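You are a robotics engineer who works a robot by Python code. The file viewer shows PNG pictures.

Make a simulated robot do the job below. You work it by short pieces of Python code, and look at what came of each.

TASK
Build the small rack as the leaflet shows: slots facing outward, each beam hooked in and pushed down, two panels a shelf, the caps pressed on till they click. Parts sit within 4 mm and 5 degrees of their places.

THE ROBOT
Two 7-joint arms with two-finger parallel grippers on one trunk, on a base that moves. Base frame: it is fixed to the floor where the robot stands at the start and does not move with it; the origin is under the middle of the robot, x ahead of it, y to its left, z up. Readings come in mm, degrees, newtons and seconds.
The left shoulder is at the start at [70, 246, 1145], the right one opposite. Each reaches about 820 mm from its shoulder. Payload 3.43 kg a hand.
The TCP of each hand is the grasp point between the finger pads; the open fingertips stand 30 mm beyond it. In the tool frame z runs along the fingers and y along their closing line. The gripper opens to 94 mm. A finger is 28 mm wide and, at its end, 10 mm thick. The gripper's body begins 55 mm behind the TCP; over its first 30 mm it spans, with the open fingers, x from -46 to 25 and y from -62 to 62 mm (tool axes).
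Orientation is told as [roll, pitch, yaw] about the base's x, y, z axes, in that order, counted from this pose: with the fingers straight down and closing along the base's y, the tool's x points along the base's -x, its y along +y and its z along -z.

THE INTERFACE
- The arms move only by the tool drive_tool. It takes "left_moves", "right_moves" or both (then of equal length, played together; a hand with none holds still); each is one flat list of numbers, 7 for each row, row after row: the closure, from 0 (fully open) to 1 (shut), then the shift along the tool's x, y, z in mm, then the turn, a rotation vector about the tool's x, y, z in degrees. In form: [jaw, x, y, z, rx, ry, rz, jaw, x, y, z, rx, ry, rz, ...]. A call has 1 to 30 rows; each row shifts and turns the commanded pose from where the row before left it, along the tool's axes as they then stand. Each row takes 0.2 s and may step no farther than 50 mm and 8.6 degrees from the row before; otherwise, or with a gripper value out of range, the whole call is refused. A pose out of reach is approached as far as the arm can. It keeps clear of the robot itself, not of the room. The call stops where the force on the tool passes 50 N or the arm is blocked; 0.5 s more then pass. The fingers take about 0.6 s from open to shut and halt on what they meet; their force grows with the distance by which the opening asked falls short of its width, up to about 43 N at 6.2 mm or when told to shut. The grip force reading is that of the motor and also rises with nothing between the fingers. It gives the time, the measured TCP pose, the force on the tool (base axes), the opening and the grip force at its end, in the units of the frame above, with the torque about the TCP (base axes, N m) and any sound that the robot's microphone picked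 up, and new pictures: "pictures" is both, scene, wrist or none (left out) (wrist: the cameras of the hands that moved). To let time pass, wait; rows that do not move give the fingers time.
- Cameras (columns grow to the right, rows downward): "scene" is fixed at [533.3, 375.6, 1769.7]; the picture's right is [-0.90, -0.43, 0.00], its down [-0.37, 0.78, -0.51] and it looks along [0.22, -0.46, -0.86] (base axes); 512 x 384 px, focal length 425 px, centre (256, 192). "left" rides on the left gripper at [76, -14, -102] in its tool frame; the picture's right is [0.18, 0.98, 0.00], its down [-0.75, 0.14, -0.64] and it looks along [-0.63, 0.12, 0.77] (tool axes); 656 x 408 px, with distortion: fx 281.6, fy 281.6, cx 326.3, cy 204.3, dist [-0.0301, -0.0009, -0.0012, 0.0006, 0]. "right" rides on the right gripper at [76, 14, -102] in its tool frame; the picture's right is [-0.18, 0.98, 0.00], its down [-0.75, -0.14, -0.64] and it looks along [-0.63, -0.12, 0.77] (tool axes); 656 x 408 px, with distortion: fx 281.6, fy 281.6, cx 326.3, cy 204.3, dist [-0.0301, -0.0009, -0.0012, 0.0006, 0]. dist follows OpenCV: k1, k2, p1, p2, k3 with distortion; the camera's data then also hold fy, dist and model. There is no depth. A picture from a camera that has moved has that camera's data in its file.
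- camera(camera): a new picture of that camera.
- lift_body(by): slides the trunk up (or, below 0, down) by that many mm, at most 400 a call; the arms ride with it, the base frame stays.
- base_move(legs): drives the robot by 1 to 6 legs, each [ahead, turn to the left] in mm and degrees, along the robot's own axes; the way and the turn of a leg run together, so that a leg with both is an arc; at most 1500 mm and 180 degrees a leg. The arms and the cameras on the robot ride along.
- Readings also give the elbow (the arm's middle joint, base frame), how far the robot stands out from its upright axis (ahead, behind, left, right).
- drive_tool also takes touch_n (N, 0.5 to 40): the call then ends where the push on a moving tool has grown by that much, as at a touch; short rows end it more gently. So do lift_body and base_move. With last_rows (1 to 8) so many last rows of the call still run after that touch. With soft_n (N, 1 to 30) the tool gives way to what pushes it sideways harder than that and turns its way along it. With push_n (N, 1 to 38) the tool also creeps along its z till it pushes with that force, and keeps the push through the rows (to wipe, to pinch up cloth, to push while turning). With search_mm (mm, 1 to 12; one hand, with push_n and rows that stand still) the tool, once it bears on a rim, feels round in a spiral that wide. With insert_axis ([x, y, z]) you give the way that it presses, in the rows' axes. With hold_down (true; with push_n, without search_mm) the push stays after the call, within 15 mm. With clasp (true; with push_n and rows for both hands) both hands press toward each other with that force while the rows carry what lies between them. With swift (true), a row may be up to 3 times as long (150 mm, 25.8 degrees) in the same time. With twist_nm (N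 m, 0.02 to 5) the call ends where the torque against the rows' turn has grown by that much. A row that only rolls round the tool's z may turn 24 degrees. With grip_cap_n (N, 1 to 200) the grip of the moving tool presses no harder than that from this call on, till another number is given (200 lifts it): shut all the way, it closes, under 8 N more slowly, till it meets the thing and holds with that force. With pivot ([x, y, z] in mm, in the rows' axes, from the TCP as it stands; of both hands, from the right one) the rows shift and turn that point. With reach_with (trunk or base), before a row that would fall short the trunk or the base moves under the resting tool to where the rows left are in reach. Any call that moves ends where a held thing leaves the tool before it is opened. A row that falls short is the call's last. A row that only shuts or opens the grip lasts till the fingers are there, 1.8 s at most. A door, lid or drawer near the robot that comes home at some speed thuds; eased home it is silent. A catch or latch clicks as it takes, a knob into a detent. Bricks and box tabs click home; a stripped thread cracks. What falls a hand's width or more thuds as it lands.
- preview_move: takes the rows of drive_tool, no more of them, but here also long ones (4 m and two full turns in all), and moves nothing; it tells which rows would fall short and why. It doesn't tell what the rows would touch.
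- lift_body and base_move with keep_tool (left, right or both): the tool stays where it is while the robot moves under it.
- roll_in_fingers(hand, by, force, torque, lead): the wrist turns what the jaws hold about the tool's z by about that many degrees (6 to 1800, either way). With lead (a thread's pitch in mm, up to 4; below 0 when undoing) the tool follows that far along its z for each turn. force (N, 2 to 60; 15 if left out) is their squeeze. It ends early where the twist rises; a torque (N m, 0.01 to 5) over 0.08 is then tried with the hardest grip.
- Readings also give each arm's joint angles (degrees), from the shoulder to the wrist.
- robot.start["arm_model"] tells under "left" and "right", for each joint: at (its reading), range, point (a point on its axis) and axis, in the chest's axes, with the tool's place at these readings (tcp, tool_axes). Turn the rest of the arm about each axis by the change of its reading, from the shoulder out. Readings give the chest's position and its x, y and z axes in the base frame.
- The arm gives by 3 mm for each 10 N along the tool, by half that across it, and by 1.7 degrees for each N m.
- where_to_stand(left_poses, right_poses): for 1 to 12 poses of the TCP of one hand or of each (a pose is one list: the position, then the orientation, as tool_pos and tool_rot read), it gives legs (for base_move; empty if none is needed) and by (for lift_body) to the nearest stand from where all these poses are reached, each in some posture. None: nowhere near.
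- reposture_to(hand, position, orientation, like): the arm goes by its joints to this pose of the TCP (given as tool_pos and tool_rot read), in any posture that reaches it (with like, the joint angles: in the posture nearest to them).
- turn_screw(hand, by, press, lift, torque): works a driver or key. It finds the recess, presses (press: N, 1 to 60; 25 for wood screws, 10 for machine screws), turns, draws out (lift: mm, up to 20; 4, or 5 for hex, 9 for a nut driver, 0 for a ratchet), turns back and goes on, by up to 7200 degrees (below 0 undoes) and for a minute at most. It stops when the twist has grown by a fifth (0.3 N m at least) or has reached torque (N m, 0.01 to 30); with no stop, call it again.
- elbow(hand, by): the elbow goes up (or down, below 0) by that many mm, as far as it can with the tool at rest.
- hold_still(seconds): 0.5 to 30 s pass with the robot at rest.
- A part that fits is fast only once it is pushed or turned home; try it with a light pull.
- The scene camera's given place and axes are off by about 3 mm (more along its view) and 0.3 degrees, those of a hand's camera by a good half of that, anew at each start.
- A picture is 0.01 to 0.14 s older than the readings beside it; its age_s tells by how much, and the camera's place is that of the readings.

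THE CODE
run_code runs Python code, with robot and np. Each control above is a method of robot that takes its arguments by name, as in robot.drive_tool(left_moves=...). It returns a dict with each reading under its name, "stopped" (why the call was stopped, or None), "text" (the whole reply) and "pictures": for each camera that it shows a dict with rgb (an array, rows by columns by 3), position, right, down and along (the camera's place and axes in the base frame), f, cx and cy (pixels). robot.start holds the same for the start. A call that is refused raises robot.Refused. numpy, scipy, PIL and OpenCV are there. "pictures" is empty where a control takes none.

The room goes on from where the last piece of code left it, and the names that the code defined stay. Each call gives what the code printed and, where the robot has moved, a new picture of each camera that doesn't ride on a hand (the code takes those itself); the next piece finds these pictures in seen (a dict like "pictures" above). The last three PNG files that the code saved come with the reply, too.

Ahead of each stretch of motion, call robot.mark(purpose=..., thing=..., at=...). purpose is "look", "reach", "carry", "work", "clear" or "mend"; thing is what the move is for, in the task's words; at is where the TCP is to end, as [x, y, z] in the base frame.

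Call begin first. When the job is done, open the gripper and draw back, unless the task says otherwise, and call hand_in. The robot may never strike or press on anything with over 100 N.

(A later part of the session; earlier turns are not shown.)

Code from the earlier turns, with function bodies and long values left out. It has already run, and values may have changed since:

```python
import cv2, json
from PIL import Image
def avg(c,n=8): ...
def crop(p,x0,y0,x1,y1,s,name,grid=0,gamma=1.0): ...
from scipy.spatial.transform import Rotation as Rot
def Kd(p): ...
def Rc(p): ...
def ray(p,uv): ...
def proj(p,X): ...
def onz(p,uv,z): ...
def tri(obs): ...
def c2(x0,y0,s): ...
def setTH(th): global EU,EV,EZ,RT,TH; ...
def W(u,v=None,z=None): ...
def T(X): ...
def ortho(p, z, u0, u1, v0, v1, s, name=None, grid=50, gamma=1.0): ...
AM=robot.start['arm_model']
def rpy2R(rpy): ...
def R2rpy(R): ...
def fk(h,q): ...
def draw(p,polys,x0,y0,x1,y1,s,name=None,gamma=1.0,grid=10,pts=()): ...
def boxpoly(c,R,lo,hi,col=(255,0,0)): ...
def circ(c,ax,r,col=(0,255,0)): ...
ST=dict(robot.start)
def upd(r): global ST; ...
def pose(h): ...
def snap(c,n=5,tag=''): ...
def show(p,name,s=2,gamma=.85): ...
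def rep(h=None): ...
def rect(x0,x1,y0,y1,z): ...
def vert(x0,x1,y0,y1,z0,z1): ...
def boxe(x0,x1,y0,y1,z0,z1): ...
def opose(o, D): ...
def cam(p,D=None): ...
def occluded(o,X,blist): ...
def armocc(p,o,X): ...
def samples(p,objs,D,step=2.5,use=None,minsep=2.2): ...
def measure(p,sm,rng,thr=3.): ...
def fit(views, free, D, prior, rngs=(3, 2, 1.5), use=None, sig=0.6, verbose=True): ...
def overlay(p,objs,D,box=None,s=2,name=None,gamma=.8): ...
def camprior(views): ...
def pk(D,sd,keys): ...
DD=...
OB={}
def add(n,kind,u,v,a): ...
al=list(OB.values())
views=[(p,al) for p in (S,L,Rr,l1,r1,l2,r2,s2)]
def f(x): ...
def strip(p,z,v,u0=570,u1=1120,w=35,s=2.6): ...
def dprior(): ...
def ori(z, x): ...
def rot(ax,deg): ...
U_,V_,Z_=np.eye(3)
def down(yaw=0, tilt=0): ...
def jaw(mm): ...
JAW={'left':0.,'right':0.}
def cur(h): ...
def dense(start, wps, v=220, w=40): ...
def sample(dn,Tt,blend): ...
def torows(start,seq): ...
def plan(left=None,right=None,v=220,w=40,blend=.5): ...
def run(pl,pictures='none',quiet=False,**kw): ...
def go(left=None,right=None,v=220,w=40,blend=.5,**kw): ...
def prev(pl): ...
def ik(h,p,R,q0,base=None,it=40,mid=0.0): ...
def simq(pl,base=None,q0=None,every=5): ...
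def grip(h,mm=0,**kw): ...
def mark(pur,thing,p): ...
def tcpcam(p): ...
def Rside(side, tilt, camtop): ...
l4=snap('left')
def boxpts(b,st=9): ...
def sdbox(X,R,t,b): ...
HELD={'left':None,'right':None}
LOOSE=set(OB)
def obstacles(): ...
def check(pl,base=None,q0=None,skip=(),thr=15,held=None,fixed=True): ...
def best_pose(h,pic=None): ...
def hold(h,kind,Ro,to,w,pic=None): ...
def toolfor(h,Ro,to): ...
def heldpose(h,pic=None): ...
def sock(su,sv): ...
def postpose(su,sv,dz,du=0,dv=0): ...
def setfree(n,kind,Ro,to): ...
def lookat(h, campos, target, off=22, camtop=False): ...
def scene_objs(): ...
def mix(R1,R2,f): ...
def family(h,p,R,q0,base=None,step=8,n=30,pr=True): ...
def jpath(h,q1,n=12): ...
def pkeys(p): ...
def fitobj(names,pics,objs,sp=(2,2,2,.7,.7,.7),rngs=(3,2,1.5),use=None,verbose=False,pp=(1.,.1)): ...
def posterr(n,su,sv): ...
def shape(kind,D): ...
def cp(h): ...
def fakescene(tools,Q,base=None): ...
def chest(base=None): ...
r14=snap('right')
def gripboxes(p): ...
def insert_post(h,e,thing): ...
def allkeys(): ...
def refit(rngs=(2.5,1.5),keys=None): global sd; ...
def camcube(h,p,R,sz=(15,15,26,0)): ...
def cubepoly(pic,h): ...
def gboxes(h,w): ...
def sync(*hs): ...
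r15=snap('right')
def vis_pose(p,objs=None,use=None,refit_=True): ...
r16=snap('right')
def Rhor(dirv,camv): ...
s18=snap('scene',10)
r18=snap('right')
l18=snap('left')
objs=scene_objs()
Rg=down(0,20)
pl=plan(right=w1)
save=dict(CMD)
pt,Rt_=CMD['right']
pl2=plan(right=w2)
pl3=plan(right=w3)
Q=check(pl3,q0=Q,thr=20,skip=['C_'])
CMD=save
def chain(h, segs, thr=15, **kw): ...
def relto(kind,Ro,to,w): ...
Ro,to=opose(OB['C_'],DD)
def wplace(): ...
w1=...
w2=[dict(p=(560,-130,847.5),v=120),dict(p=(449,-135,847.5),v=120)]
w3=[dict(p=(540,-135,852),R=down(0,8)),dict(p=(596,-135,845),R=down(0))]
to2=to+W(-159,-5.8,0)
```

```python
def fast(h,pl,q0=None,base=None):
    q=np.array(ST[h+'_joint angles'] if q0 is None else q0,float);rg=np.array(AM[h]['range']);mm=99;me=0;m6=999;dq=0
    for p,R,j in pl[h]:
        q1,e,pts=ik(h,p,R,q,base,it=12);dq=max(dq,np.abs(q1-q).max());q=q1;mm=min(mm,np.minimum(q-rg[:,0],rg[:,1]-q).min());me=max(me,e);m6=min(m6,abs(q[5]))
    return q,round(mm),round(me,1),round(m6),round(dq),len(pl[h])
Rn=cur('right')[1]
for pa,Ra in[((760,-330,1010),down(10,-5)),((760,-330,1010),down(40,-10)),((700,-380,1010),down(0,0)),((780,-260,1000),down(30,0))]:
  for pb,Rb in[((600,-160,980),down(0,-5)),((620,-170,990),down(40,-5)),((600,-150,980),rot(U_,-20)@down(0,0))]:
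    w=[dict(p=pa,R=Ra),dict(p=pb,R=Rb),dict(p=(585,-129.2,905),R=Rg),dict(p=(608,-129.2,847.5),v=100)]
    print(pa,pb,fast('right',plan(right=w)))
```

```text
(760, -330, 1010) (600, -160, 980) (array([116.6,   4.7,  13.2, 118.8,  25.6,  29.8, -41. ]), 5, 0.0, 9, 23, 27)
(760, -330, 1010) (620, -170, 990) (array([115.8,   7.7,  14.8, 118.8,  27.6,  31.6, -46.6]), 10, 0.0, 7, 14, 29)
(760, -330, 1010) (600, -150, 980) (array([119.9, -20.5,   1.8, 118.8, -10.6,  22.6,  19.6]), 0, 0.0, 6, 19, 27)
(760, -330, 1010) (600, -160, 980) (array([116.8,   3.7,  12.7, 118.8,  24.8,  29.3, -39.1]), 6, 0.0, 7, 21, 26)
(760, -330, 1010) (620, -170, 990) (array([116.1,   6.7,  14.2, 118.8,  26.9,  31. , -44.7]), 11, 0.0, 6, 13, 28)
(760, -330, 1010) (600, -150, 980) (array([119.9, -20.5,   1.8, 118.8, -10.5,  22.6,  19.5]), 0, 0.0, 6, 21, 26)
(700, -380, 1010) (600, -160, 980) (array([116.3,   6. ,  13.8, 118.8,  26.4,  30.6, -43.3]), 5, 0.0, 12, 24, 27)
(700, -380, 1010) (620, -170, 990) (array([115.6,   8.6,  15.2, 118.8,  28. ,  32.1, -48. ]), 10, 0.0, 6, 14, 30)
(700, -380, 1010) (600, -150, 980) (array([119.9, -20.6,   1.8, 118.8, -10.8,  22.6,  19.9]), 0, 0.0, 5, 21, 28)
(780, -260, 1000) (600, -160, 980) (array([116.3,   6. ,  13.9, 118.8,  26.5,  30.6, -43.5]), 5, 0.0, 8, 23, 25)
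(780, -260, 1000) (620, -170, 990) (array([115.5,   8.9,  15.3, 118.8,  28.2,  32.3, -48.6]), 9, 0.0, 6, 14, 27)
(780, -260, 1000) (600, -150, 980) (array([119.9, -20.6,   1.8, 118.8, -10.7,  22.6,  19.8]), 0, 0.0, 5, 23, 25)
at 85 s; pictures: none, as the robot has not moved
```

```python
def wplace():
    hv=toolfor('right',*postpose(-1,-1,46));R_=cur('right')[1];print(hv['p'])
    return [dict(p=(590,-135,875),v=120),dict(p=(560,-135,950),R=down(0,25)),dict(p=(570,-120,1020),R=rot(Z_,25)@down(0,62)),dict(p=hv['p']+[-12,-8,35],R=rot(Z_,-25)@hv['R']),dict(hv,p=hv['p']+[0,0,15]),dict(hv,v=100),dict(hv,p=hv['p']+[0,0,-41])]
chain('right',[(w1,None,[]),(w2,relto('post',Ro,to,24),['C_','table']),(w3,None,['C_']),(wplace,relto('post',Ro,to2,24),['C_'])],thr=20)
```

```text
rows 18 ik err 0.0 joint margin {'right': [3, 1, 6]} end q {'right': [101, 37, 36, 119, 30, 54, -90]}
  near: right tip-table 4.3@17; right tip-n3 8.3@17; right tip-C_ 8.9@17; right finger-C_ 9.1@17; right body-n3 9.9@17; right tip-n4 10.5@17; right finger-n3 14.8@17; right finger-n4 15.1@17
rows 10 ik err 0.0 joint margin {'right': [2, 4, 9]} end q {'right': [96, 40, 26, 142, -3, 76, -74]}
  near: right held-n3 7.7@0; right tip-n3 12.8@0; right held-n4 13.0@2; right tip-n4 14.4@0; right body-n3 14.4@0; right finger-n3 19.4@0; right finger-n4 19.6@0
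rows 6 ik err 0.0 joint margin {'right': [3, 4, 0]} end q {'right': [103, 34, 36, 110, 72, 50, -120]}
  near: right tip-table 4.7@5; right body-n3 7.5@5; right body-n4 13.2@5; right flange-n3 17.5@5; right flange-n4 17.7@5
[ 614.1  -66.8 1019.8]
rows 24 ik err 80.7 joint margin {'right': [0, 4, 6]} end q {'right': [100, 43, 27, 98, -155, 77, 1]}
  near: right held-B 0.3@21; right held-table 4.9@0; right body-n3 7.5@0; right tip-table 9.6@0; right flange-n4 11.6@23; right held-n3 12.4@4; right body-n4 13.3@0; right wrist-n5 13.6@23; right held-n4 14.3@0; right fore-n5 17.6@23; right flange-n5 17.7@23
at 85 s; pictures: none, as the robot has not moved
```

```python
qreg=[103,34,36,110,72,50,-120]
save=dict(CMD);CMD['right']=(W(596,-135,845),down(0));HELD['right']=relto('post',Ro,to2,24)(*CMD['right'])
hv=toolfor('right',*postpose(-1,-1,46))
def tw(s,lean):
    R=mix(down(0),hv['R'],s);z=T(R[:,2]);ax=np.cross(z,U_);return rot(ax,lean)@R
def wpl(hv,l1,l2,l3,du=0): return [dict(p=(594,-135,880),v=120),dict(p=(585+du,-135,975),R=tw(.08,l1)),dict(p=(600+du,-105,1040),R=tw(.5,l2)),dict(p=hv['p']+[0,-5,35],R=tw(.9,l3)),dict(hv,p=hv['p']+[0,0,12]),dict(hv,v=100)]
for a in[(10,20,10),(15,25,15),(15,30,20),(20,35,20),(10,25,0),(10,30,5)]:
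    print(a,fast('right',plan(right=wpl(hv,*a)),qreg))
CMD=save;HELD['right']=None
```

```text
(10, 20, 10) (array([  67.7,   64.8,   78.2,  104.1,   22.6,  -59.9, -110.8]), 0, 7.0, 4, 27, 21)
(15, 25, 15) (array([ 100.5,   53.8,   36.6,  104.1, -164. ,   67.3,   14.7]), 0, 24.3, 3, 69, 21)
(15, 30, 20) (array([ 101.9,   52.7,   34.6,  104.1, -162.6,   68.2,   13.2]), 0, 34.6, 14, 42, 22)
(20, 35, 20) (array([ 104.1,   50.6,   31.3,  104.1, -160. ,   69.8,   10.7]), 0, 43.6, 18, 32, 22)
(10, 25, 0) (array([  68.1,   64.8,   77.8,  104.1,   22.8,  -59.9, -111. ]), 0, 22.7, 4, 26, 21)
(10, 30, 5) (array([ 100.5,   53.8,   36.6,  104.1, -164. ,   67.3,   14.7]), 0, 34.2, 5, 93, 22)
at 85 s; pictures: none, as the robot has not moved
```

```python
mark('reach','post between the panels',(608,-129.2,847.5))
pl=plan(right=w1[:-1]);_=prev(pl);run(pl)
r19=snap('right');pv,Rv=vis_pose(r19);print(T(pv),np.round(T(Rot.from_matrix(Rv@cur('right')[1].T).as_rotvec(degrees=True)),2).tolist())
overlay(r19,scene_objs(),DD,name='a.png');
```

```text
16 rows: every row is in reach
>> ["right joints allow a turn about the tool's z of: [340.0, -190.0]"]
right err [ 0.3 -1.3  0.6] [-0.09, 0.1, -0.03]
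right uvz [ 594.3 -130.5  885.6] z [0.34, -0.002, -0.94] x [-0.94, -0.0, -0.34] F [0.5 0.1 0.1] M [0.03, 0.03, -0.02] open 41.8 0.0 q [109.7, 38.2, 33.0, 126.0, 33.0, 55.4, -89.5]
t 88.9 base [180.6  49.4] 0.3 chest z 1248.1 stopped None
39 right [-0.46, 0.19, 0.73, -0.02, 0.05, 0.01]
[ 594.4 -130.9  885. ] [-0.08, 0.1, -0.12]
at 89 s; pictures: scene, a.png
```

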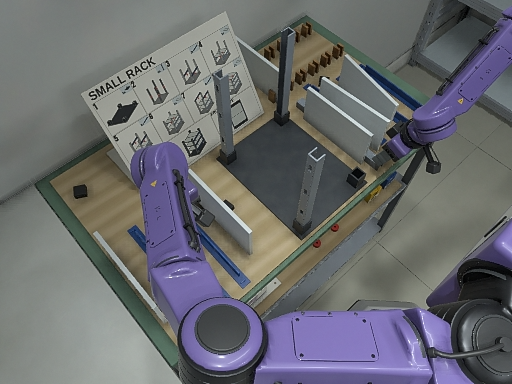

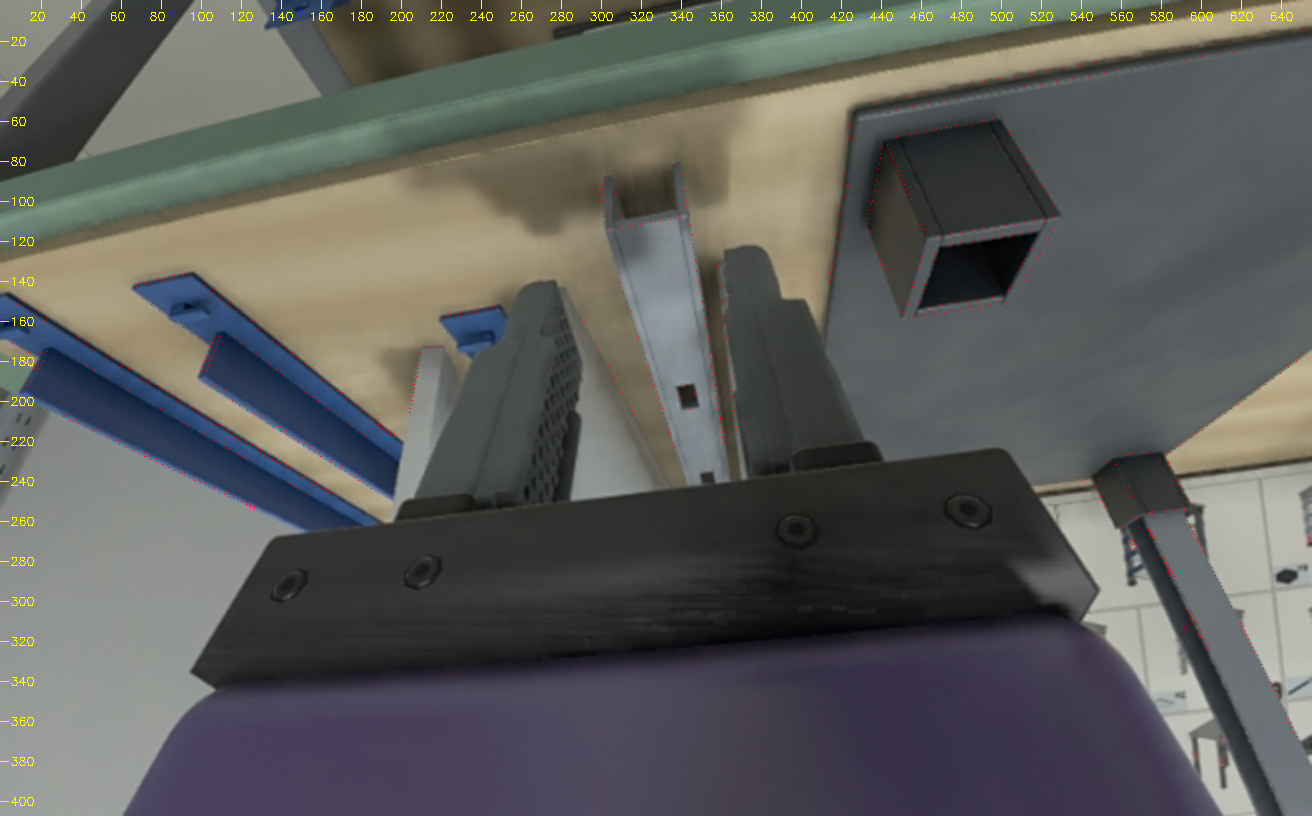

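```python
print(T(onz(cam(r19),(343,197.5),833.6)),T(onz(cam(r19),(300,64),810.2)),T(onz(cam(r19),(300,60),806)))
views.append((r19,scene_objs()))
CMD['right']=(pv,Rv)
go(right=[dict(p=(608,-129.4,847.5),R=down(0,20),v=90)],blend=.3)
grip('right',0)
mark('work','post: draw out from between the panels',(449,-135,847.5))
pl=plan(right=w2,blend=.4);_=prev(pl)
```

```text
[ 690.3 -129.1  833.6] [ 581.5 -137.7  810.2] [ 581.8 -137.7  806. ]
>> ["right joints allow a turn about the tool's z of: [340.0, -190.0]"]
right err [-0.9 -0.5  0. ] [0.19, -0.2, 0.07]
right uvz [ 607.1 -129.9  847.5] z [0.345, 0.003, -0.938] x [-0.938, -0.0, -0.345] F [-0.7 -0.4  0.2] M [-0.0, -0.04, 0.04] open 41.8 0.0 q [102.7, 35.2, 33.9, 118.8, 30.0, 52.4, -86.6]
t 90.2 base [180.6  49.4] 0.3 chest z 1248.1 stopped None
right grip 23.3 42.9 F [-0.3  0.1  0.6] stopped None
9 rows: every row is in reach
at 91 s; pictures: scene
```

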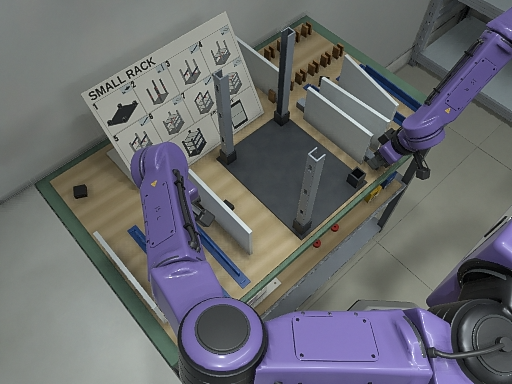

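```python
pA=T(pose('right')[0])
go(right=[dict(p=(560,-130,848),v=110),dict(p=(451,-134.5,848),v=110)],blend=.4)
r20=snap('right');s20=snap('scene')
d=T(pose('right')[0])-pA;print(d)
OB['C2']=dict(name='C2',kind='post');DD['C2.u'],DD['C2.v'],DD['C2.a']=DD['C_.u']+d[0],DD['C_.v']+d[1]-.6,0.1
LOOSE.discard('C_');LOOSE.add('C2')
overlay(r20,scene_objs(),DD,name='a.png');overlay(s20,scene_objs(),DD,(300,80,480,260),6,name='b.png');
```

```text
>> ["right joints allow a turn about the tool's z of: [320.0, -130.0]"]
right err [-1.  -0.2 -1.2] [0.19, -0.2, -0.03]
right uvz [ 450.  -134.7  846.8] z [0.345, 0.003, -0.938] x [-0.938, 0.002, -0.345] F [-0.  -0.8  0. ] M [-0.01, 0.04, -0.01] open 23.3 43.3 q [96.7, 38.3, 25.4, 141.4, -2.3, 75.0, -71.4]
t 93.1 base [180.6  49.4] 0.3 chest z 1248.3 stopped None
[-156.9   -4.6   -0.5]
at 93 s; pictures: scene, a.png, b.png
```

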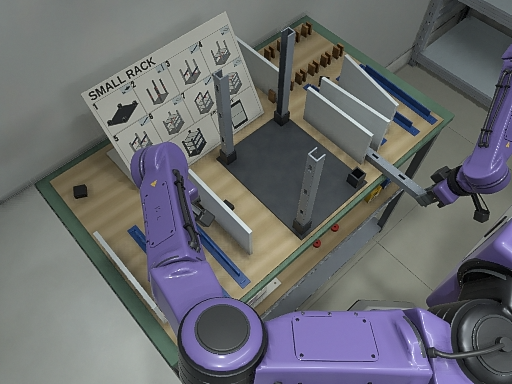

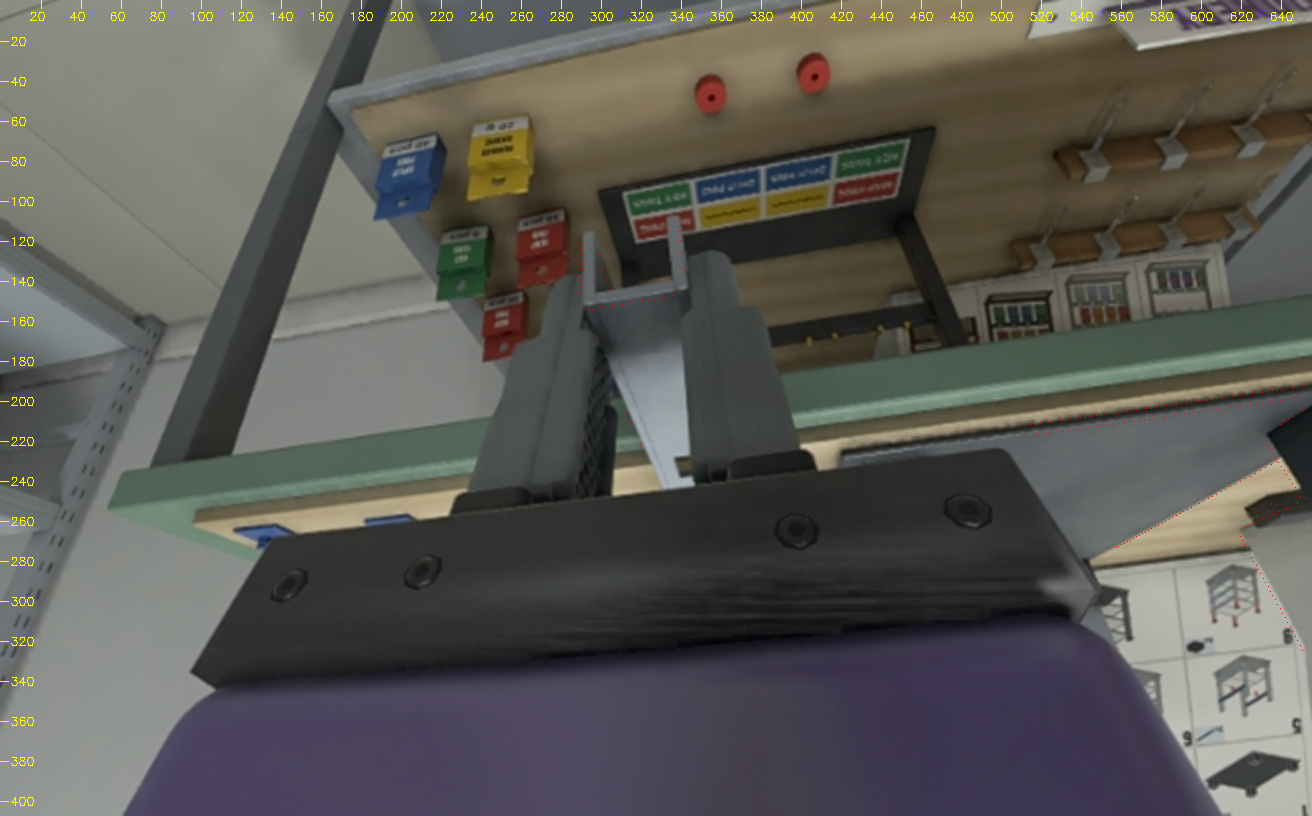

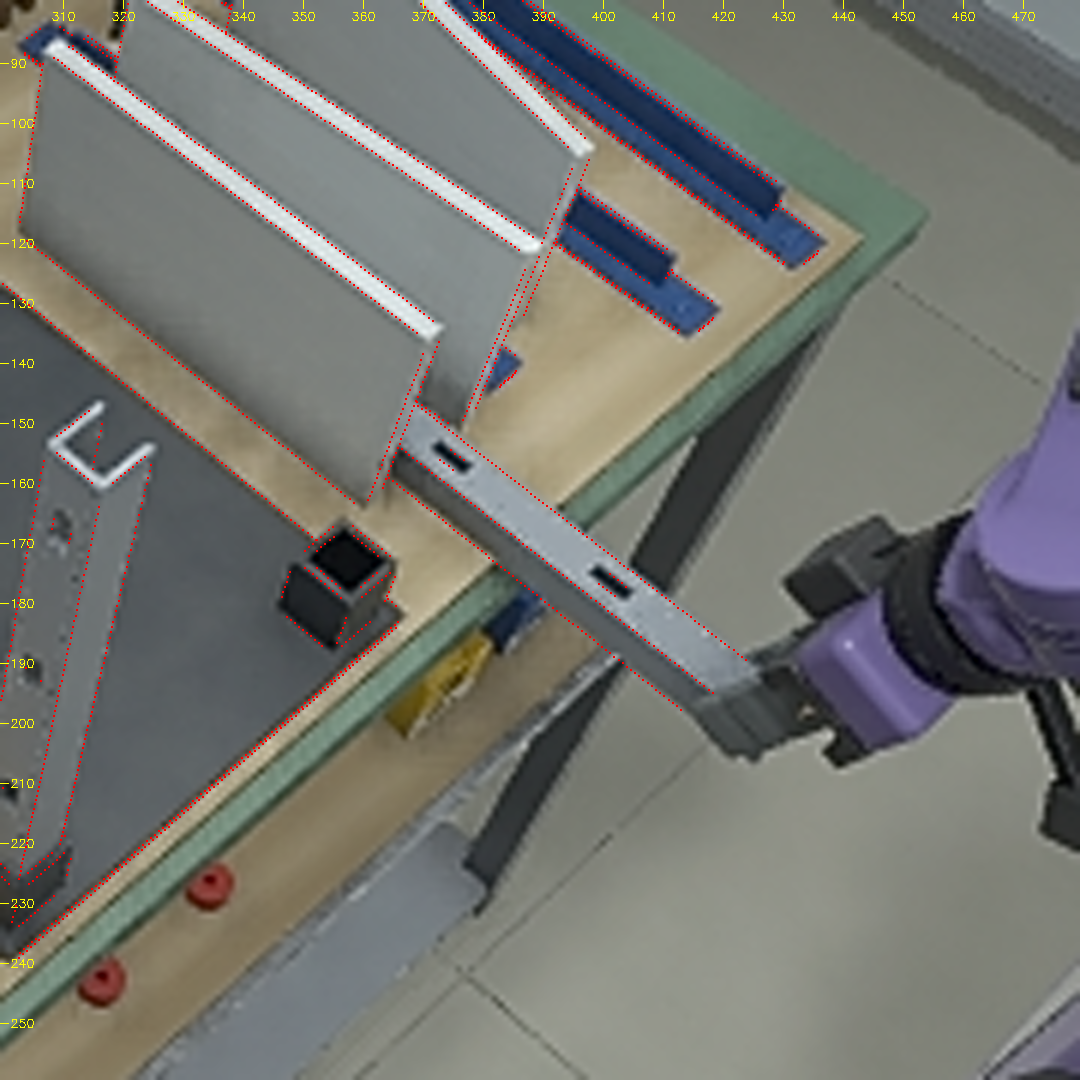

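```python
mark('reach','post between the panels',(596,-134.5,845))
p0=cp('right')
go(right=[dict(j=jaw(42),t=.5),dict(p=(530,-134.3,852),R=down(0,9)),dict(p=(597,-134.2,845.5),R=down(0))],v=130,blend=.3)
r21=snap('right');s21=snap('scene')
fitobj(['C2'],[r21,s21],scene_objs(),sp=(1.5,1.5,0,0,0,.6),pp=(.7,.07));pv,Rv=vis_pose(r21,refit_=False);print(T(pv))
overlay(r21,scene_objs(),DD,name='a.png');
```

```text
>> ["right joints allow a turn about the tool's z of: [350.0, -50.0]"]
right err [0.6 0.  0.5] [0.2, 0.0, 0.2]
right uvz [ 597.6 -134.2  846. ] z [-0.0, 0.003, -1.0] x [-1.0, -0.003, 0.0] F [-0.4  0.3 -0.3] M [-0.04, 0.02, -0.01] open 42.2 0.0 q [103.6, 33.1, 35.3, 109.5, 72.9, 48.7, -120.0]
t 95.7 base [180.6  49.4] 0.3 chest z 1251.1 stopped None
C2.u 439.90(0.14), C2.v -134.21(0.22), C2.a -0.11(0.08)
42 right [-0.42, -0.36, -0.03, 0.01, 0.05, -0.06]
[ 596.4 -133.6  845. ]
at 96 s; pictures: scene, a.png
```

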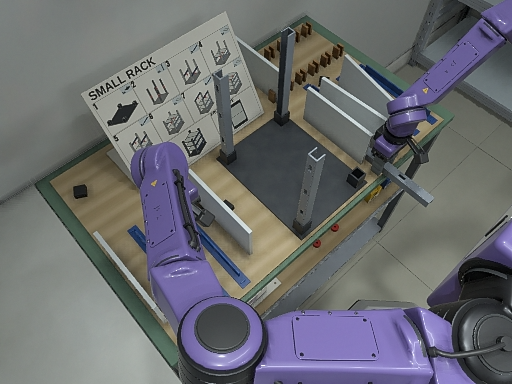

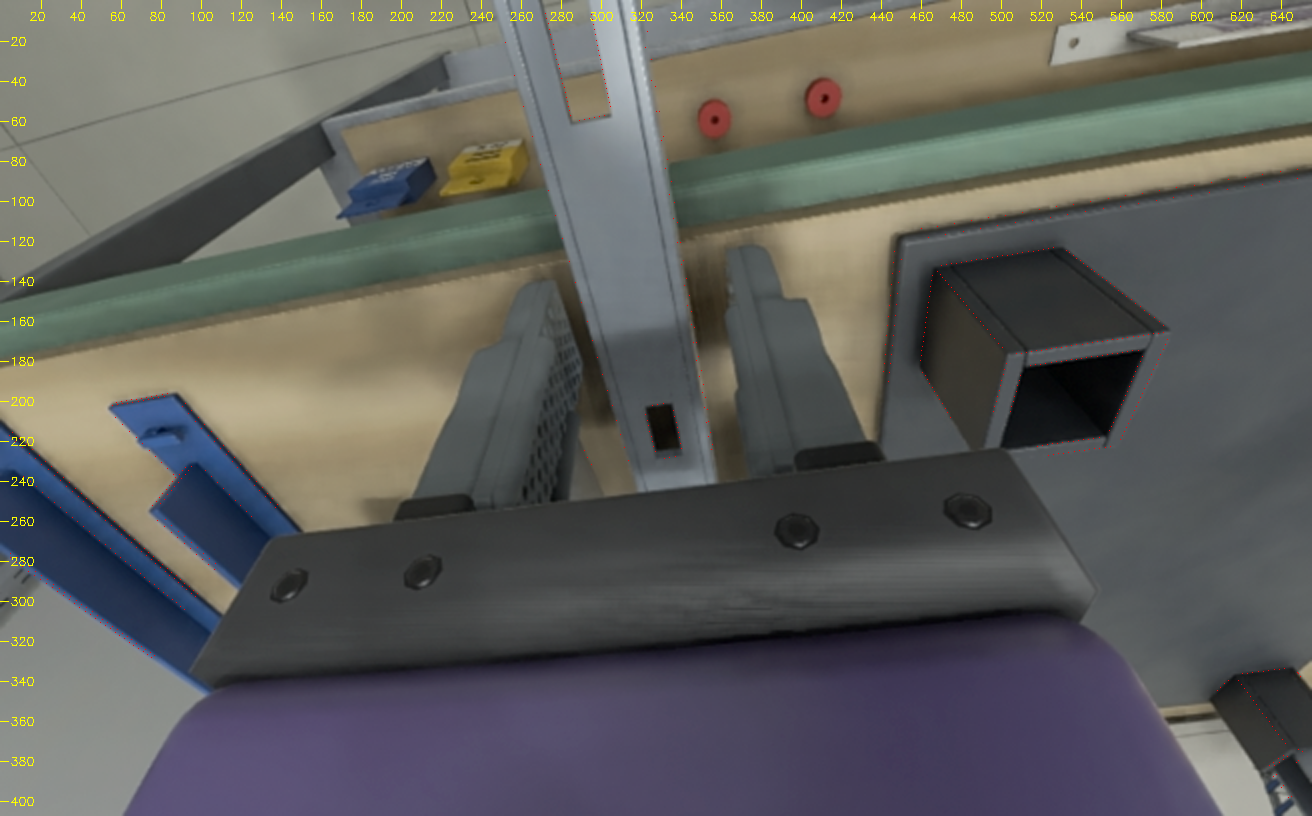

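```python
grip('right',0)
pt,Rt_=pv,Rv;Ro,to=opose(OB['C2'],DD)
# pads centre and align the post
y=Rt_[:,1].copy();x=np.cross(y,[0,0,1.]);x/=np.linalg.norm(x);x*=np.sign(x@Ro[:,0]);Ro=np.stack([x,np.cross([0,0,1.],x),[0,0,1.]],1)
g=(pt-to)@x;to=pt-x*g;to[2]=DD['zt'];print(g)
HELD['right']=dict(kind='post',R=Rt_.T@Ro,t=Rt_.T@(to-pt),w=23.4);LOOSE.discard('C2');CMD['right']=(pt,Rt_)
hv=toolfor('right',*postpose(-1,-1,46));print(hv['p'])
def wpl(hv,l1,l2,l3,du=0,z2=1040): return [dict(p=(596,-134,885),v=120),dict(p=(600+du,-134,975),R=tw(.06,l1)),dict(p=(615+du,-105,z2),R=tw(.5,l2)),dict(p=hv['p']+[5,-3,35],R=tw(.9,l3)),dict(hv,p=hv['p']+[0,0,12]),dict(hv,v=100)]
for a in[(10,20,10,0),(10,22,5,15),(5,18,10,15),(10,25,0,25,1060)]:
    pl=plan(right=wpl(hv,*a));print(a,fast('right',pl));check(pl,thr=20);_=prev(pl)
```

```text
right grip 23.5 42.7 F [-0.2  0.1  0.2] stopped None
156.53960999405686
[ 613.6  -66.8 1017.9]
(10, 20, 10, 0) (array([  57.1,   64.5,   90.2,  103.3,   15.9,  -59.8, -106.6]), 3, 0.0, 3, 26, 21)
rows 21 ik err 0.0 joint margin {'right': [3, 4, 10]} end q {'right': [57, 65, 90, 103, 16, -60, -107]}
  near: right held-table 5.1@0; right body-n3 6.3@0; right held-B 6.3@20; right held-n3 6.7@3; right tip-table 9.7@0; right body-n4 14.3@1; right held-n4 14.6@0
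21 rows: every row is in reach
(10, 22, 5, 15) (array([  62.4,   64.4,   83.9,  103.3,   19.4,  -59.9, -109.2]), 5, 0.0, 3, 19, 21)
rows 21 ik err 0.0 joint margin {'right': [5, 4, 9]} end q {'right': [62, 64, 84, 103, 19, -60, -109]}
  near: right held-table 5.1@0; right body-n3 6.3@0; right held-B 6.3@20; right held-n3 6.8@3; right tip-table 9.8@0; right tip-n3 9.8@4; right body-n4 14.3@1; right held-n4 14.6@0; right tip-n4 16.6@4; right finger-n4 17.8@3; right finger-n3 19.1@3
21 rows: every row is in reach
(5, 18, 10, 15) (array([  72. ,   63.5,   72.4,  103.3,   26.1,  -60.4, -113.8]), 6, 0.0, 4, 15, 22)
rows 22 ik err 0.0 joint margin {'right': [6, 4, 10]} end q {'right': [72, 64, 72, 103, 26, -60, -114]}
  near: right held-table 4.9@0; right held-n3 5.6@4; right body-n3 6.3@0; right held-B 6.3@21; right tip-table 9.6@0; right tip-n3 11.1@4; right body-n4 14.3@1; right held-n4 14.6@0; right tip-n4 17.1@4; right finger-n4 19.0@3
22 rows: every row is in reach
(10, 25, 0, 25, 1060) (array([  68.5,   64. ,   76.5,  103.3,   23.6,  -60.2, -112.1]), 4, 0.0, 4, 16, 22)
rows 22 ik err 0.0 joint margin {'right': [4, 4, 10]} end q {'right': [69, 64, 77, 103, 24, -60, -112]}
  near: right tip-n3 2.1@4; right held-table 5.0@0; right body-n3 6.3@0; right held-B 6.3@21; right held-n3 7.3@4; right tip-table 9.6@0; right body-n4 14.3@1; right finger-n4 14.3@3; right held-n4 14.6@0; right tip-n4 14.7@4; right finger-n3 15.3@3
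22 rows: every row is in reach
at 96 s; pictures: scene
```

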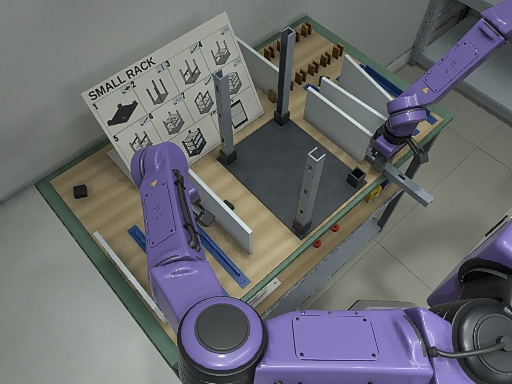

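```python
wC=[dict(p=(594,-135,885),v=120),dict(p=(592,-135,975),R=down(0,6)),dict(p=(612,-130,1010),R=tw(.15,9)),dict(p=(630,-105,1045),R=tw(.5,18)),dict(p=hv['p']+[5,-3,35],R=tw(.9,10)),dict(hv,p=hv['p']+[0,0,12]),dict(hv,v=100)]
pl=plan(right=wC,w=34);print(fast('right',pl));check(pl,thr=20);r=prev(pl)
if 'every row' in r['text']:
    mark('carry','post to the near right socket',hv['p'])
    run(pl)
    r22=snap('right');s22=snap('scene',10)
    setfree('PNR','post',*heldpose('right',r22));objs=scene_objs()+[OB['PNR']]
    posterr('PNR',-1,-1)
    fitobj(['PNR'],[s22],objs,use=['PNR'],sp=(1.5,1.5,.7,.3,.3,.2),rngs=(2,1.5));e,a=posterr('PNR',-1,-1)
    overlay(s22,objs,DD,(330,70,430,200),10,name='a.png',gamma=.7);
```

```text
(array([  74.7,   63.1,   69.1,  103.3,   28.1,  -60.7, -115.1]), 6, 0.0, 4, 12, 25)
rows 25 ik err 0.0 joint margin {'right': [6, 4, 12]} end q {'right': [75, 63, 69, 103, 28, -61, -115]}
  near: right held-table 5.0@0; right held-B 6.3@24; right body-n3 6.4@0; right tip-table 9.7@0; right held-n3 11.7@4; right held-n4 13.5@3; right body-n4 13.9@1
25 rows: every row is in reach
>> ["right joints allow a turn about the tool's z of: [310.0, -60.0]"]
right err [-0.  -1.1 -0.2] [0.04, -0.19, -0.18]
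right uvz [ 613.6  -67.9 1017.7] z [0.0, 1.0, -0.001] x [0.003, -0.001, -1.0] F [-0.   0.6 -1.8] M [-0.02, 0.01, 0.03] open 23.5 42.5 q [80.3, 62.6, 62.7, 104.0, 31.9, -61.1, -117.7]
t 101.8 base [180.6  49.4] 0.3 chest z 1247.0 stopped None
PNR foot offset [0.64, -0.62, 45.94] tilt [0.04, -0.19, -0.18]
PNR.u 614.87(0.93), PNR.v -31.99(1.16), PNR.z 861.16(0.67), PNR.ru -0.12(0.24), PNR.rv 0.05(0.21), PNR.rz 0.00(0.20)
PNR foot offset [1.24, 0.11, 45.86] tilt [-0.08, -0.15, -0.18]
at 102 s; pictures: scene, a.png
```

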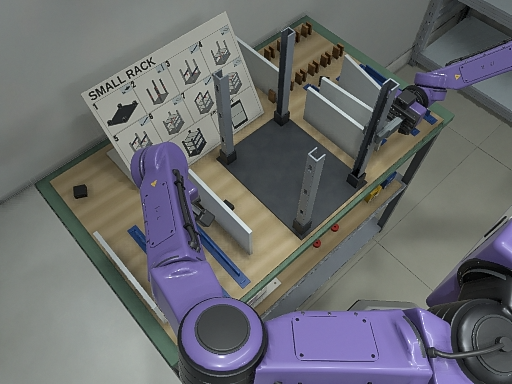

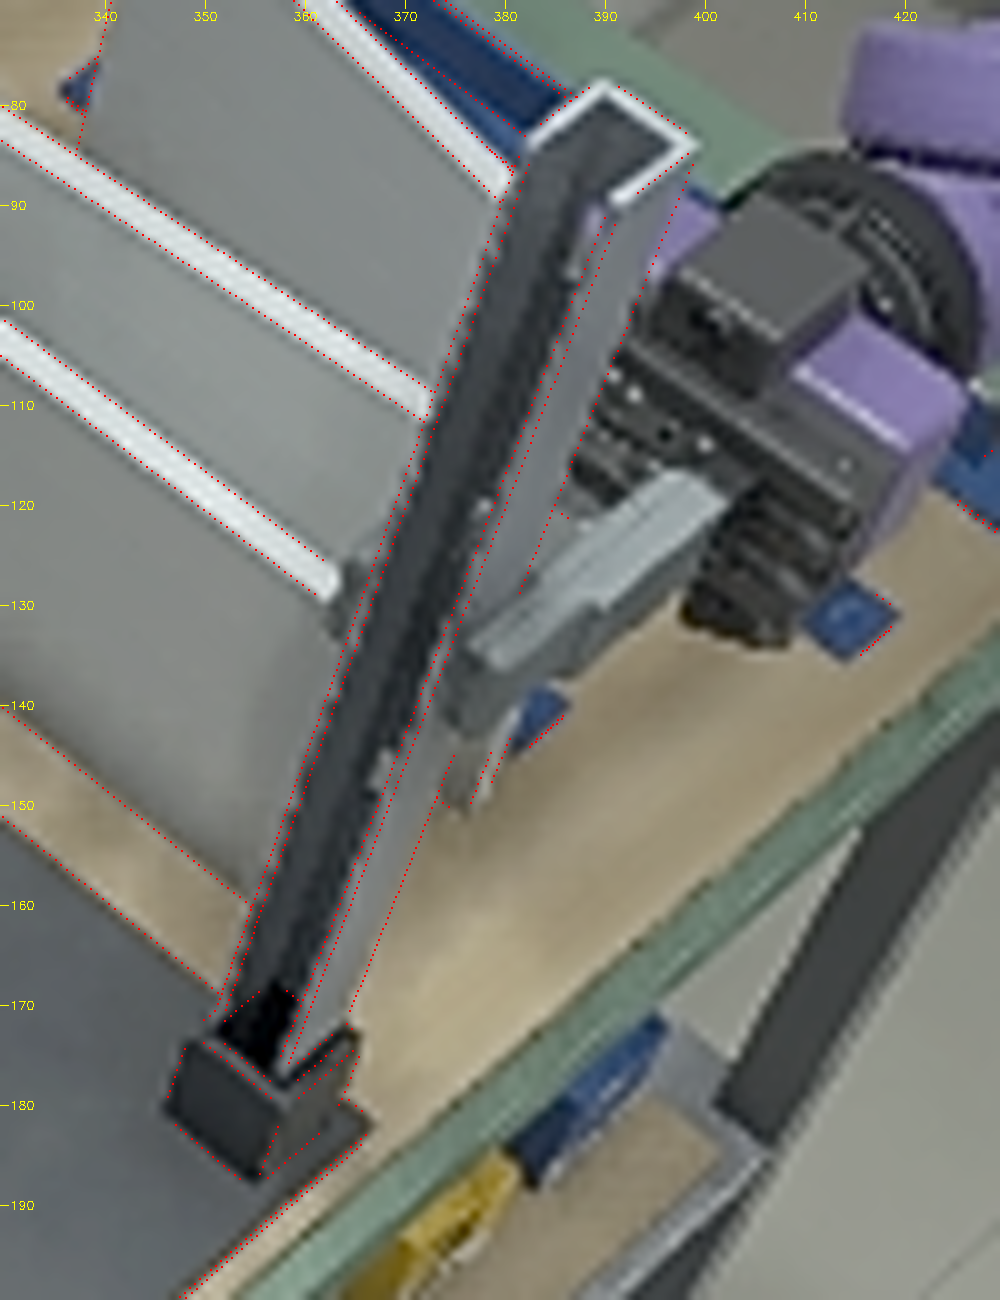

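```python
def insert_post(h,e,thing,over=6):
    p0=cp(h)+[-e[0],-e[1],0];d=e[2]
    mark('carry',thing,p0+[0,0,-d])
    r=go(**{h:[dict(p=p0+[0,0,-(d-44)],t=.3),dict(p=p0+[0,0,-(d-37)],v=12),dict(p=p0+[0,0,-(d-5)],v=25)]},blend=.01,touch_n=4)
    if r['stopped']: return False
    mark('work',thing+': push home',p0+[0,0,-d])
    go(**{h:[dict(p=p0+[0,0,-d-over],v=25)]},blend=.1);return True
ok=insert_post('right',[1.0,-.1,45.9],'post into the near right socket',over=4)
```

```text
>> ["right joints allow a turn about the tool's z of: [310.0, -60.0]"]
right err [-0.5 -0.7  1.1] [-0.22, -0.4, -0.28]
right uvz [612.1 -67.4 978.1] z [0.002, 1.0, -0.005] x [0.007, -0.005, -1.0] F [ 0.2 -1.1 -1.4] M [-0.05, -0.02, 0.04] open 23.5 42.8 q [75.2, 59.0, 62.7, 98.6, 34.0, -63.5, -121.8]
t 104.4 base [180.6  49.4] 0.3 chest z 1247.0 stopped None
>> ["right joints allow a turn about the tool's z of: [310.0, -90.0]"]
right err [ 0.7 -1.4  4.7] [0.04, -0.4, -0.18]
right uvz [613.3 -68.1 972.7] z [0.0, 1.0, -0.001] x [0.007, -0.001, -1.0] F [ 0.2 -2.4  8.6] M [-0.1, 0.03, 0.02] open 23.5 43.2 q [74.2, 58.2, 62.8, 97.3, 34.7, -64.3, -122.3]
t 105.2 base [180.6  49.4] 0.3 chest z 1247.5 stopped None
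at 105 s; pictures: scene
```

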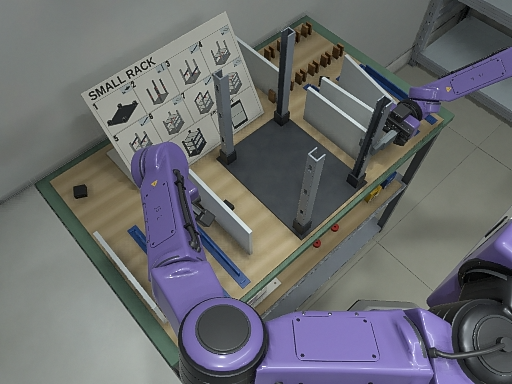

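```python
p0=cp('right');mark('clear','post (near right)',p0+[-5,-55,30])
go(right=[dict(p=p0+[0,0,4],v=40),dict(j=jaw(42),t=.5),dict(p=p0+[-1,-25,12],v=80),dict(p=p0+[-5,-55,35],v=120)],blend=.2)
HELD['right']=None;setfree('PNR','post',*postpose(-1,-1,0));LOOSE.add('PNR')
def onu(p,uv,u):
    o,v=ray(cam(p),uv);o,v=T(o),T(v);return o+v*(u-o[0])/v[0]
def sideview(p,u,v0,v1,z0,z1,s=30):
    vs=v1-(np.arange(int((v1-v0)*s))+.5)/s;zs=z1-(np.arange(int((z1-z0)*s))+.5)/s;Z,V=np.meshgrid(zs,vs,indexing='ij')
    uv=proj(cam(p),np.stack([np.full_like(Z,u),V,Z],-1).reshape(-1,3)@RT.T).reshape(len(zs),len(vs),2).astype(np.float32)
    a=cv2.remap(p['rgb'],uv[...,0],uv[...,1],cv2.INTER_CUBIC);a=(255*(a/255.)**.6).astype(np.uint8)
    for v in range(int(np.ceil(v0/2))*2,int(v1),2):
        for z in range(int(np.ceil(z0/2))*2,int(z1),2):
            cv2.circle(a,(int((v1-v)*s),int((z1-z)*s)),1,(255,0,0),-1)
        if v%4==0: cv2.putText(a,str(v),(int((v1-v)*s)-14,14),0,.4,(255,255,0),1)
    for z in range(int(np.ceil(z0/2))*2,int(z1),2): cv2.putText(a,str(z),(2,int((z1-z)*s)+4),0,.4,(255,255,0),1)
    return a
for k in pkeys(r16): DD[k]=0.
fitobj([],[r16],[o for o in al if o['name'] in('m5','m6','m4','n5')],pp=(.7,.07))
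A=sideview(l4,DD['m2.u']+141.5,397,427,806,824,25);B_=sideview(r21,DD['m5.u']-141.5,-316,-286,806,824,25)
C_=sideview(r19,DD['m4.u']-141.5,-221,-191,806,824,25);D_=sideview(r14,DD['m4.u']+141.5,-214,-184,806,824,25)
E_=ortho(cam(r16),818,884,908,-316,-286,25,None,2,.6);F_=ortho(cam(r15),818,926,950,-214,-184,25,None,2,.6)
Image.fromarray(np.vstack([np.hstack([A,B_]),np.hstack([C_,D_]),np.hstack([E_,F_])])).save('a.png')
print([(n,DD[n+'.u'],DD[n+'.v'],DD[n+'.a']) for n in('m2','m4','m5')])
```

```text
>> ["right joints allow a turn about the tool's z of: [300.0, -60.0]"]
right err [-0.4 -0.4  1.6] [-0.14, -0.33, -0.18]
right uvz [ 607.3 -122.1 1004.6] z [0.0, 1.0, -0.004] x [0.006, -0.004, -1.0] F [ 0.4  0.5 -0.9] M [-0.02, -0.02, -0.02] open 41.0 0.0 q [79.8, 67.8, 61.0, 100.5, 31.7, -70.7, -114.1]
t 107.3 base [180.6  49.4] 0.3 chest z 1246.3 stopped None
33 right [0.83, 0.03, -0.44, 0.0, -0.04, 0.05]
[('m2', np.float64(745.7629518945096), np.float64(411.8630052278284), np.float64(0.048319915558538776)), ('m4', np.float64(795.3213971872456), np.float64(-202.2751450464328), np.float64(181.52263998792213)), ('m5', np.float64(752.975261713288), np.float64(-300.8973555826264), np.float64(0.17000174782957012))]
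at 107 s; pictures: scene, a.png
```

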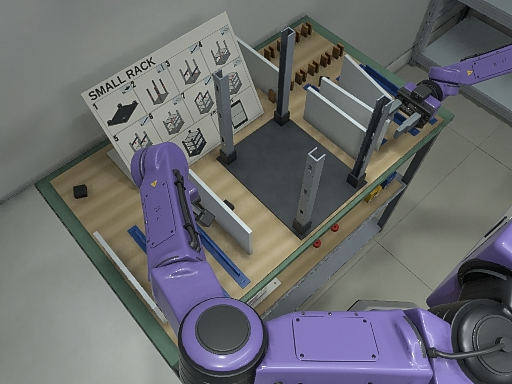

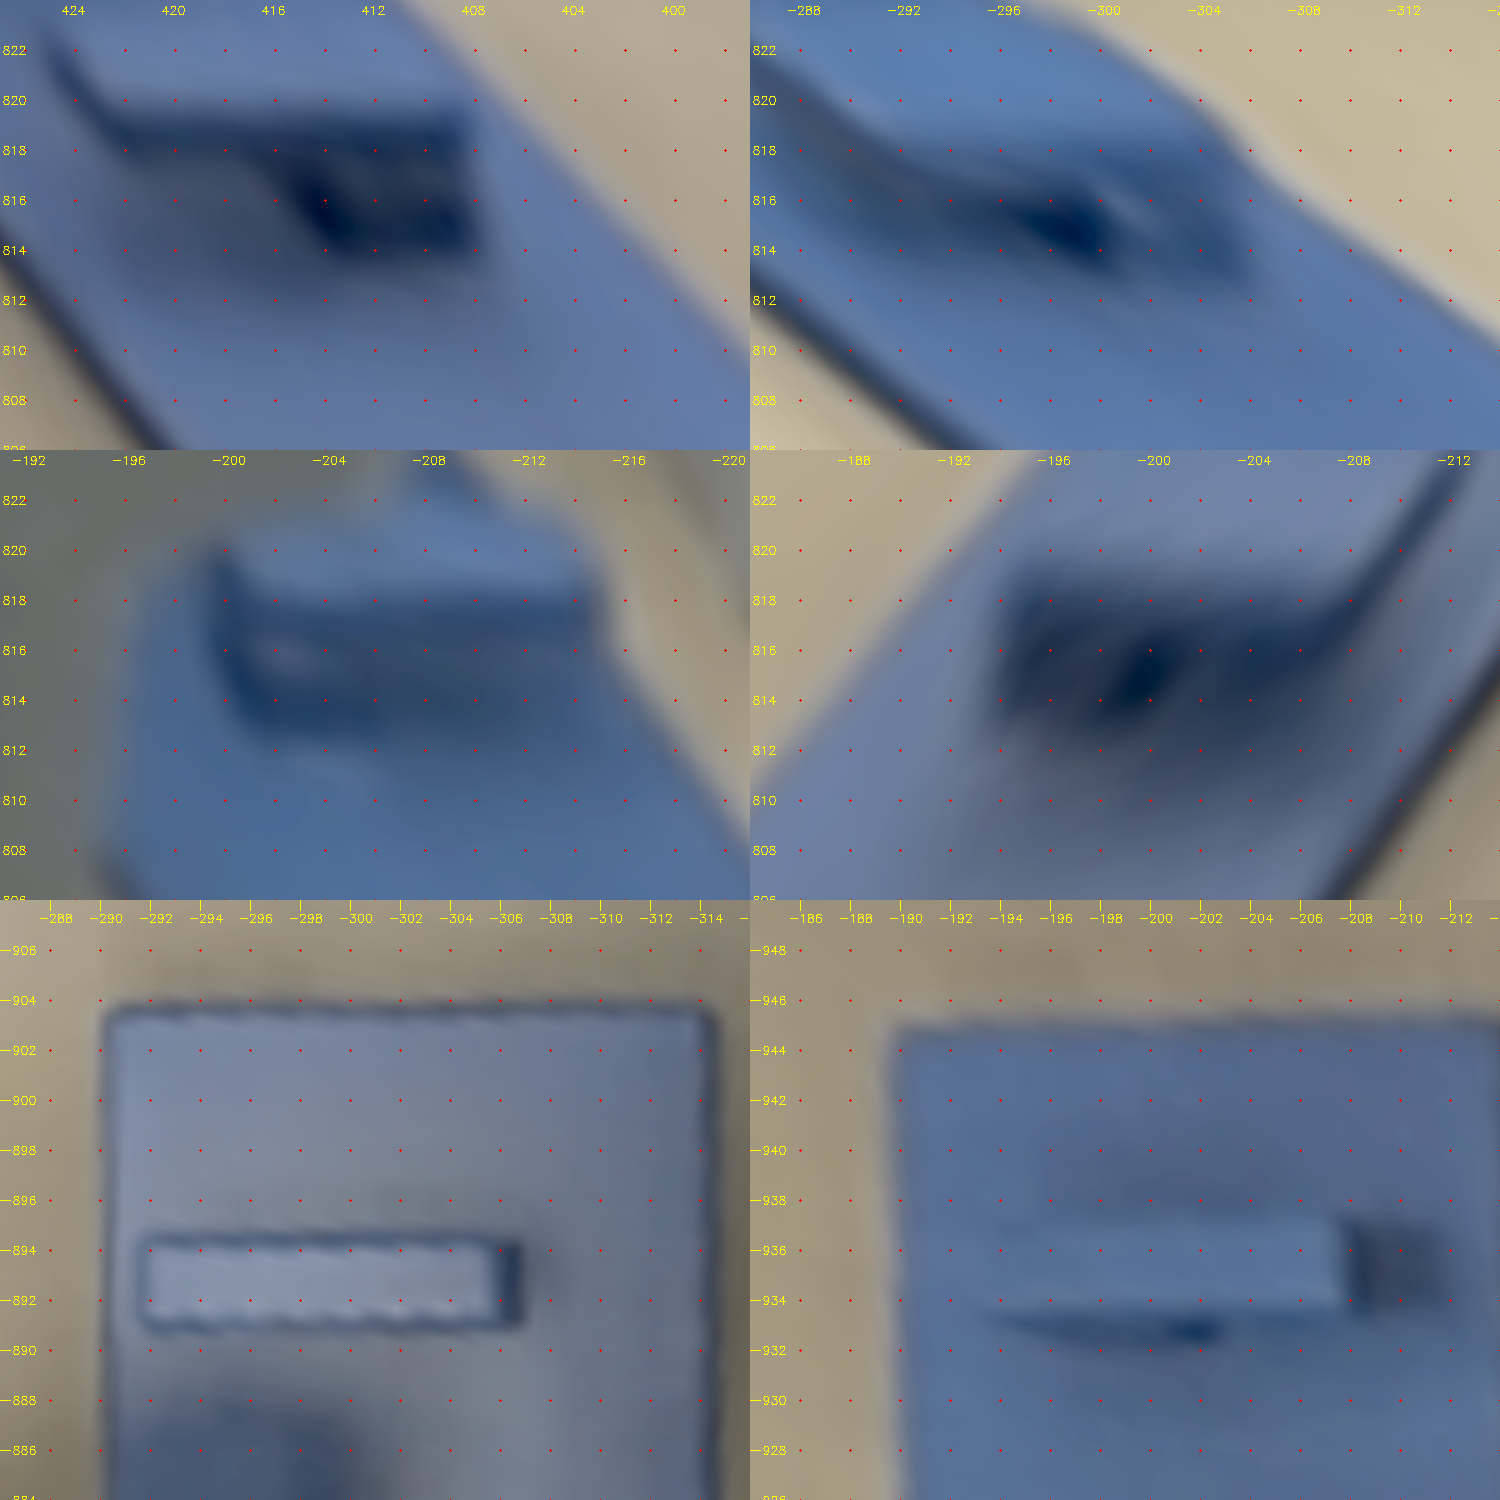

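```python
DD.update(mT=2.,lY=-1.1,lT=3.,lH=24.,hX=140.,hZ=8.)
_shape1=shape
def shape(kind,D):
    E,B=_shape1(kind,D)
    if kind=='beam':
        B=np.vstack([B]+[(s*140-2,s*140+2,-5,9,2,8) for s in(-1,1)])
        E=np.vstack([E]+[np.array(rect(s*140-2,s*140+2,-5,9,8),float) for s in(-1,1)])
    return E,B
def beampose(side,lev,out=0,up=0,du=0):
    # built pose of a beam; out = stand-off from the post faces, up = height above the hooked place
    R,t=opose(OB['B'],DD);z=-side*V_;y=-Z_;Rl=np.stack([np.cross(y,z),y,z],1)
    return R@Rl,t+R@np.array([du,side*(DD['sV']/2+12+DD['mT']+out),DD['bT']+95+90*lev-10+up])
def relpose(Ro,to,Rl,tl): return dict(p=T(to+Ro@np.array(tl,float)),R=Ro@Rl)
def pick_tool(Ro,to,xp,camx):
    # grip on the ledge; camx = beam x direction in which the camera stands
    x=np.array([camx,0,0.]);z=np.array([0,0,-1.]);return relpose(Ro,to,np.stack([x,np.cross(z,x),z],1),(xp,DD['lY'],35))
def take_tool(Ro,to,camx,back=0):
    x=np.array([camx,0,0.]);z=np.array([0,1.,0]);return relpose(Ro,to,np.stack([x,np.cross(z,x),z],1),(0,-19-back,12))
def handpose(side,v=None,z=1175,u=745):
    R,_=beampose(side,0);return rot(U_,-side*45)@R,W(u,56+side*25 if v is None else v,z)
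def dry(steps,thr=15):
    save=(dict(CMD),dict(HELD),dict(JAW),set(LOOSE));Q=None
    try:
        for st in steps:
            if callable(st): st=st()
            if st is None: continue
            st=dict(st);skip=st.pop('skip',());nm=st.pop('name','');p=plan(**st);print(nm,end=' ');Q=check(p,q0=Q,thr=thr,skip=skip)
            for h in p: CMD[h]=p[h][-1][:2];JAW[h]=p[h][-1][2]
    finally:
        CMD.clear();CMD.update(save[0]);HELD.update(save[1]);JAW.update(save[2]);LOOSE.clear();LOOSE.update(save[3])
def sethold(h,kind,Ro,to,w):
    p,R=cur(h);HELD[h]=dict(kind=kind,R=R.T@Ro,t=R.T@(to-p),w=w)
sync('left','right')
Ro,to=opose(OB['m2'],DD);pk_=pick_tool(Ro,to,-42,-1);Rh,th=handpose(-1)
def s_pick(): return dict(name='pick',left=[dict(pk_,p=pk_['p']+[0,0,50],j=jaw(22)),dict(pk_,v=100)])
def s_meet():
    sethold('left','beam',Ro,to,3);LOOSE.discard('m2');JAW['left']=1;hp=toolfor('left',Rh,th);tk=take_tool(Rh,th,-1,back=45)
    return dict(name='meet',left=[dict(p=pk_['p']+[0,0,60],v=150),dict(p=(700,385,1040)),dict(p=(703,270,1215),R=mix(pk_['R'],hp['R'],.4)),dict(hp)],
       right=[dict(p=(640,-170,1100),R=mix(cur('right')[1],tk['R'],.3),j=jaw(46)),dict(p=(720,-110,1225),R=mix(cur('right')[1],tk['R'],.8)),dict(tk)])
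def s_take(): return dict(name='take',right=[dict(take_tool(Rh,th,-1),v=90)])
def s_part():
    sethold('right','beam',Rh,th,24);HELD['left']=None;JAW['right']=1;JAW['left']=jaw(20);p,R=cur('left')
    return dict(name='part',left=[dict(p=T(p-R[:,2]*45),v=120)])
def s_place():
    a=toolfor('right',*beampose(-1,0,out=18,up=275));b=toolfor('right',*beampose(-1,0,out=18,up=60));c=toolfor('right',*beampose(-1,0,out=11,up=12))
    return dict(name='place',right=[a,dict(a,p=a['p']+[0,0,-50]),b,dict(c,v=100)])
dry([s_pick,s_meet,s_take,s_part,s_place],thr=22)
```

```text
pick rows 8 ik err 0.0 joint margin {'left': [57, 4, 2]} end q {'left': [88, 53, 57, 82, -68, -65, 46]}
  near: left tip-m2 3.0@7; left tip-table 5.0@7; left finger-m2 10.0@7
meet rows 18 ik err 0.0 joint margin {'left': [46, 4, 6], 'right': [33, 4, 6]} end q {'left': [109, 37, 80, 93, -28, -64, 63], 'right': [128, 32, 53, 83, 3, -68, 42]}
  near: left held-table 6.1@0; left tip-table 11.1@0; left finger-right_tip 19.4@17; right tip-left_finger 19.4@17
take rows 5 ik err 0.0 joint margin {'right': [42, 1, 0]} end q {'right': [125, 28, 54, 83, 1, -62, 40]}
  near: left held-right_tip 11.0@4; right tip-left_held 11.0@4; left held-right_finger 11.0@4; right finger-left_held 11.0@4; left finger-right_finger 12.0@3; right finger-left_finger 12.0@3; left finger-right_tip 13.0@3; right tip-left_finger 13.0@3; left tip-right_finger 15.3@4; right finger-left_tip 15.3@4; left tip-right_tip 16.1@2; right tip-left_tip 16.1@2
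part rows 5 ik err 0.0 joint margin {'left': [51, 4, 4]} end q {'left': [112, 41, 81, 93, -23, -71, 64]}
  near: left tip-right_held 6.9@0; right held-left_tip 6.9@0; left finger-right_held 10.9@0; right held-left_finger 10.9@0; left finger-right_finger 12.0@0; right finger-left_finger 12.0@0; left tip-right_finger 13.0@0; left finger-right_tip 13.0@0; right tip-left_finger 13.0@0; right finger-left_tip 13.0@0; left tip-right_tip 14.0@0; right tip-left_tip 14.0@0
place rows 16 ik err 0.0 joint margin {'right': [28, 2, 14]} end q {'right': [111, 5, 30, 74, -27, -57, 53]}
  near: right held-PNR 3.4@15; right held-PFR 3.6@15; right finger-n3 12.2@13; right tip-n3 15.9@12; left tip-right_finger 17.5@0; right finger-left_tip 17.5@0
at 107 s; pictures: none, as the robot has not moved
```

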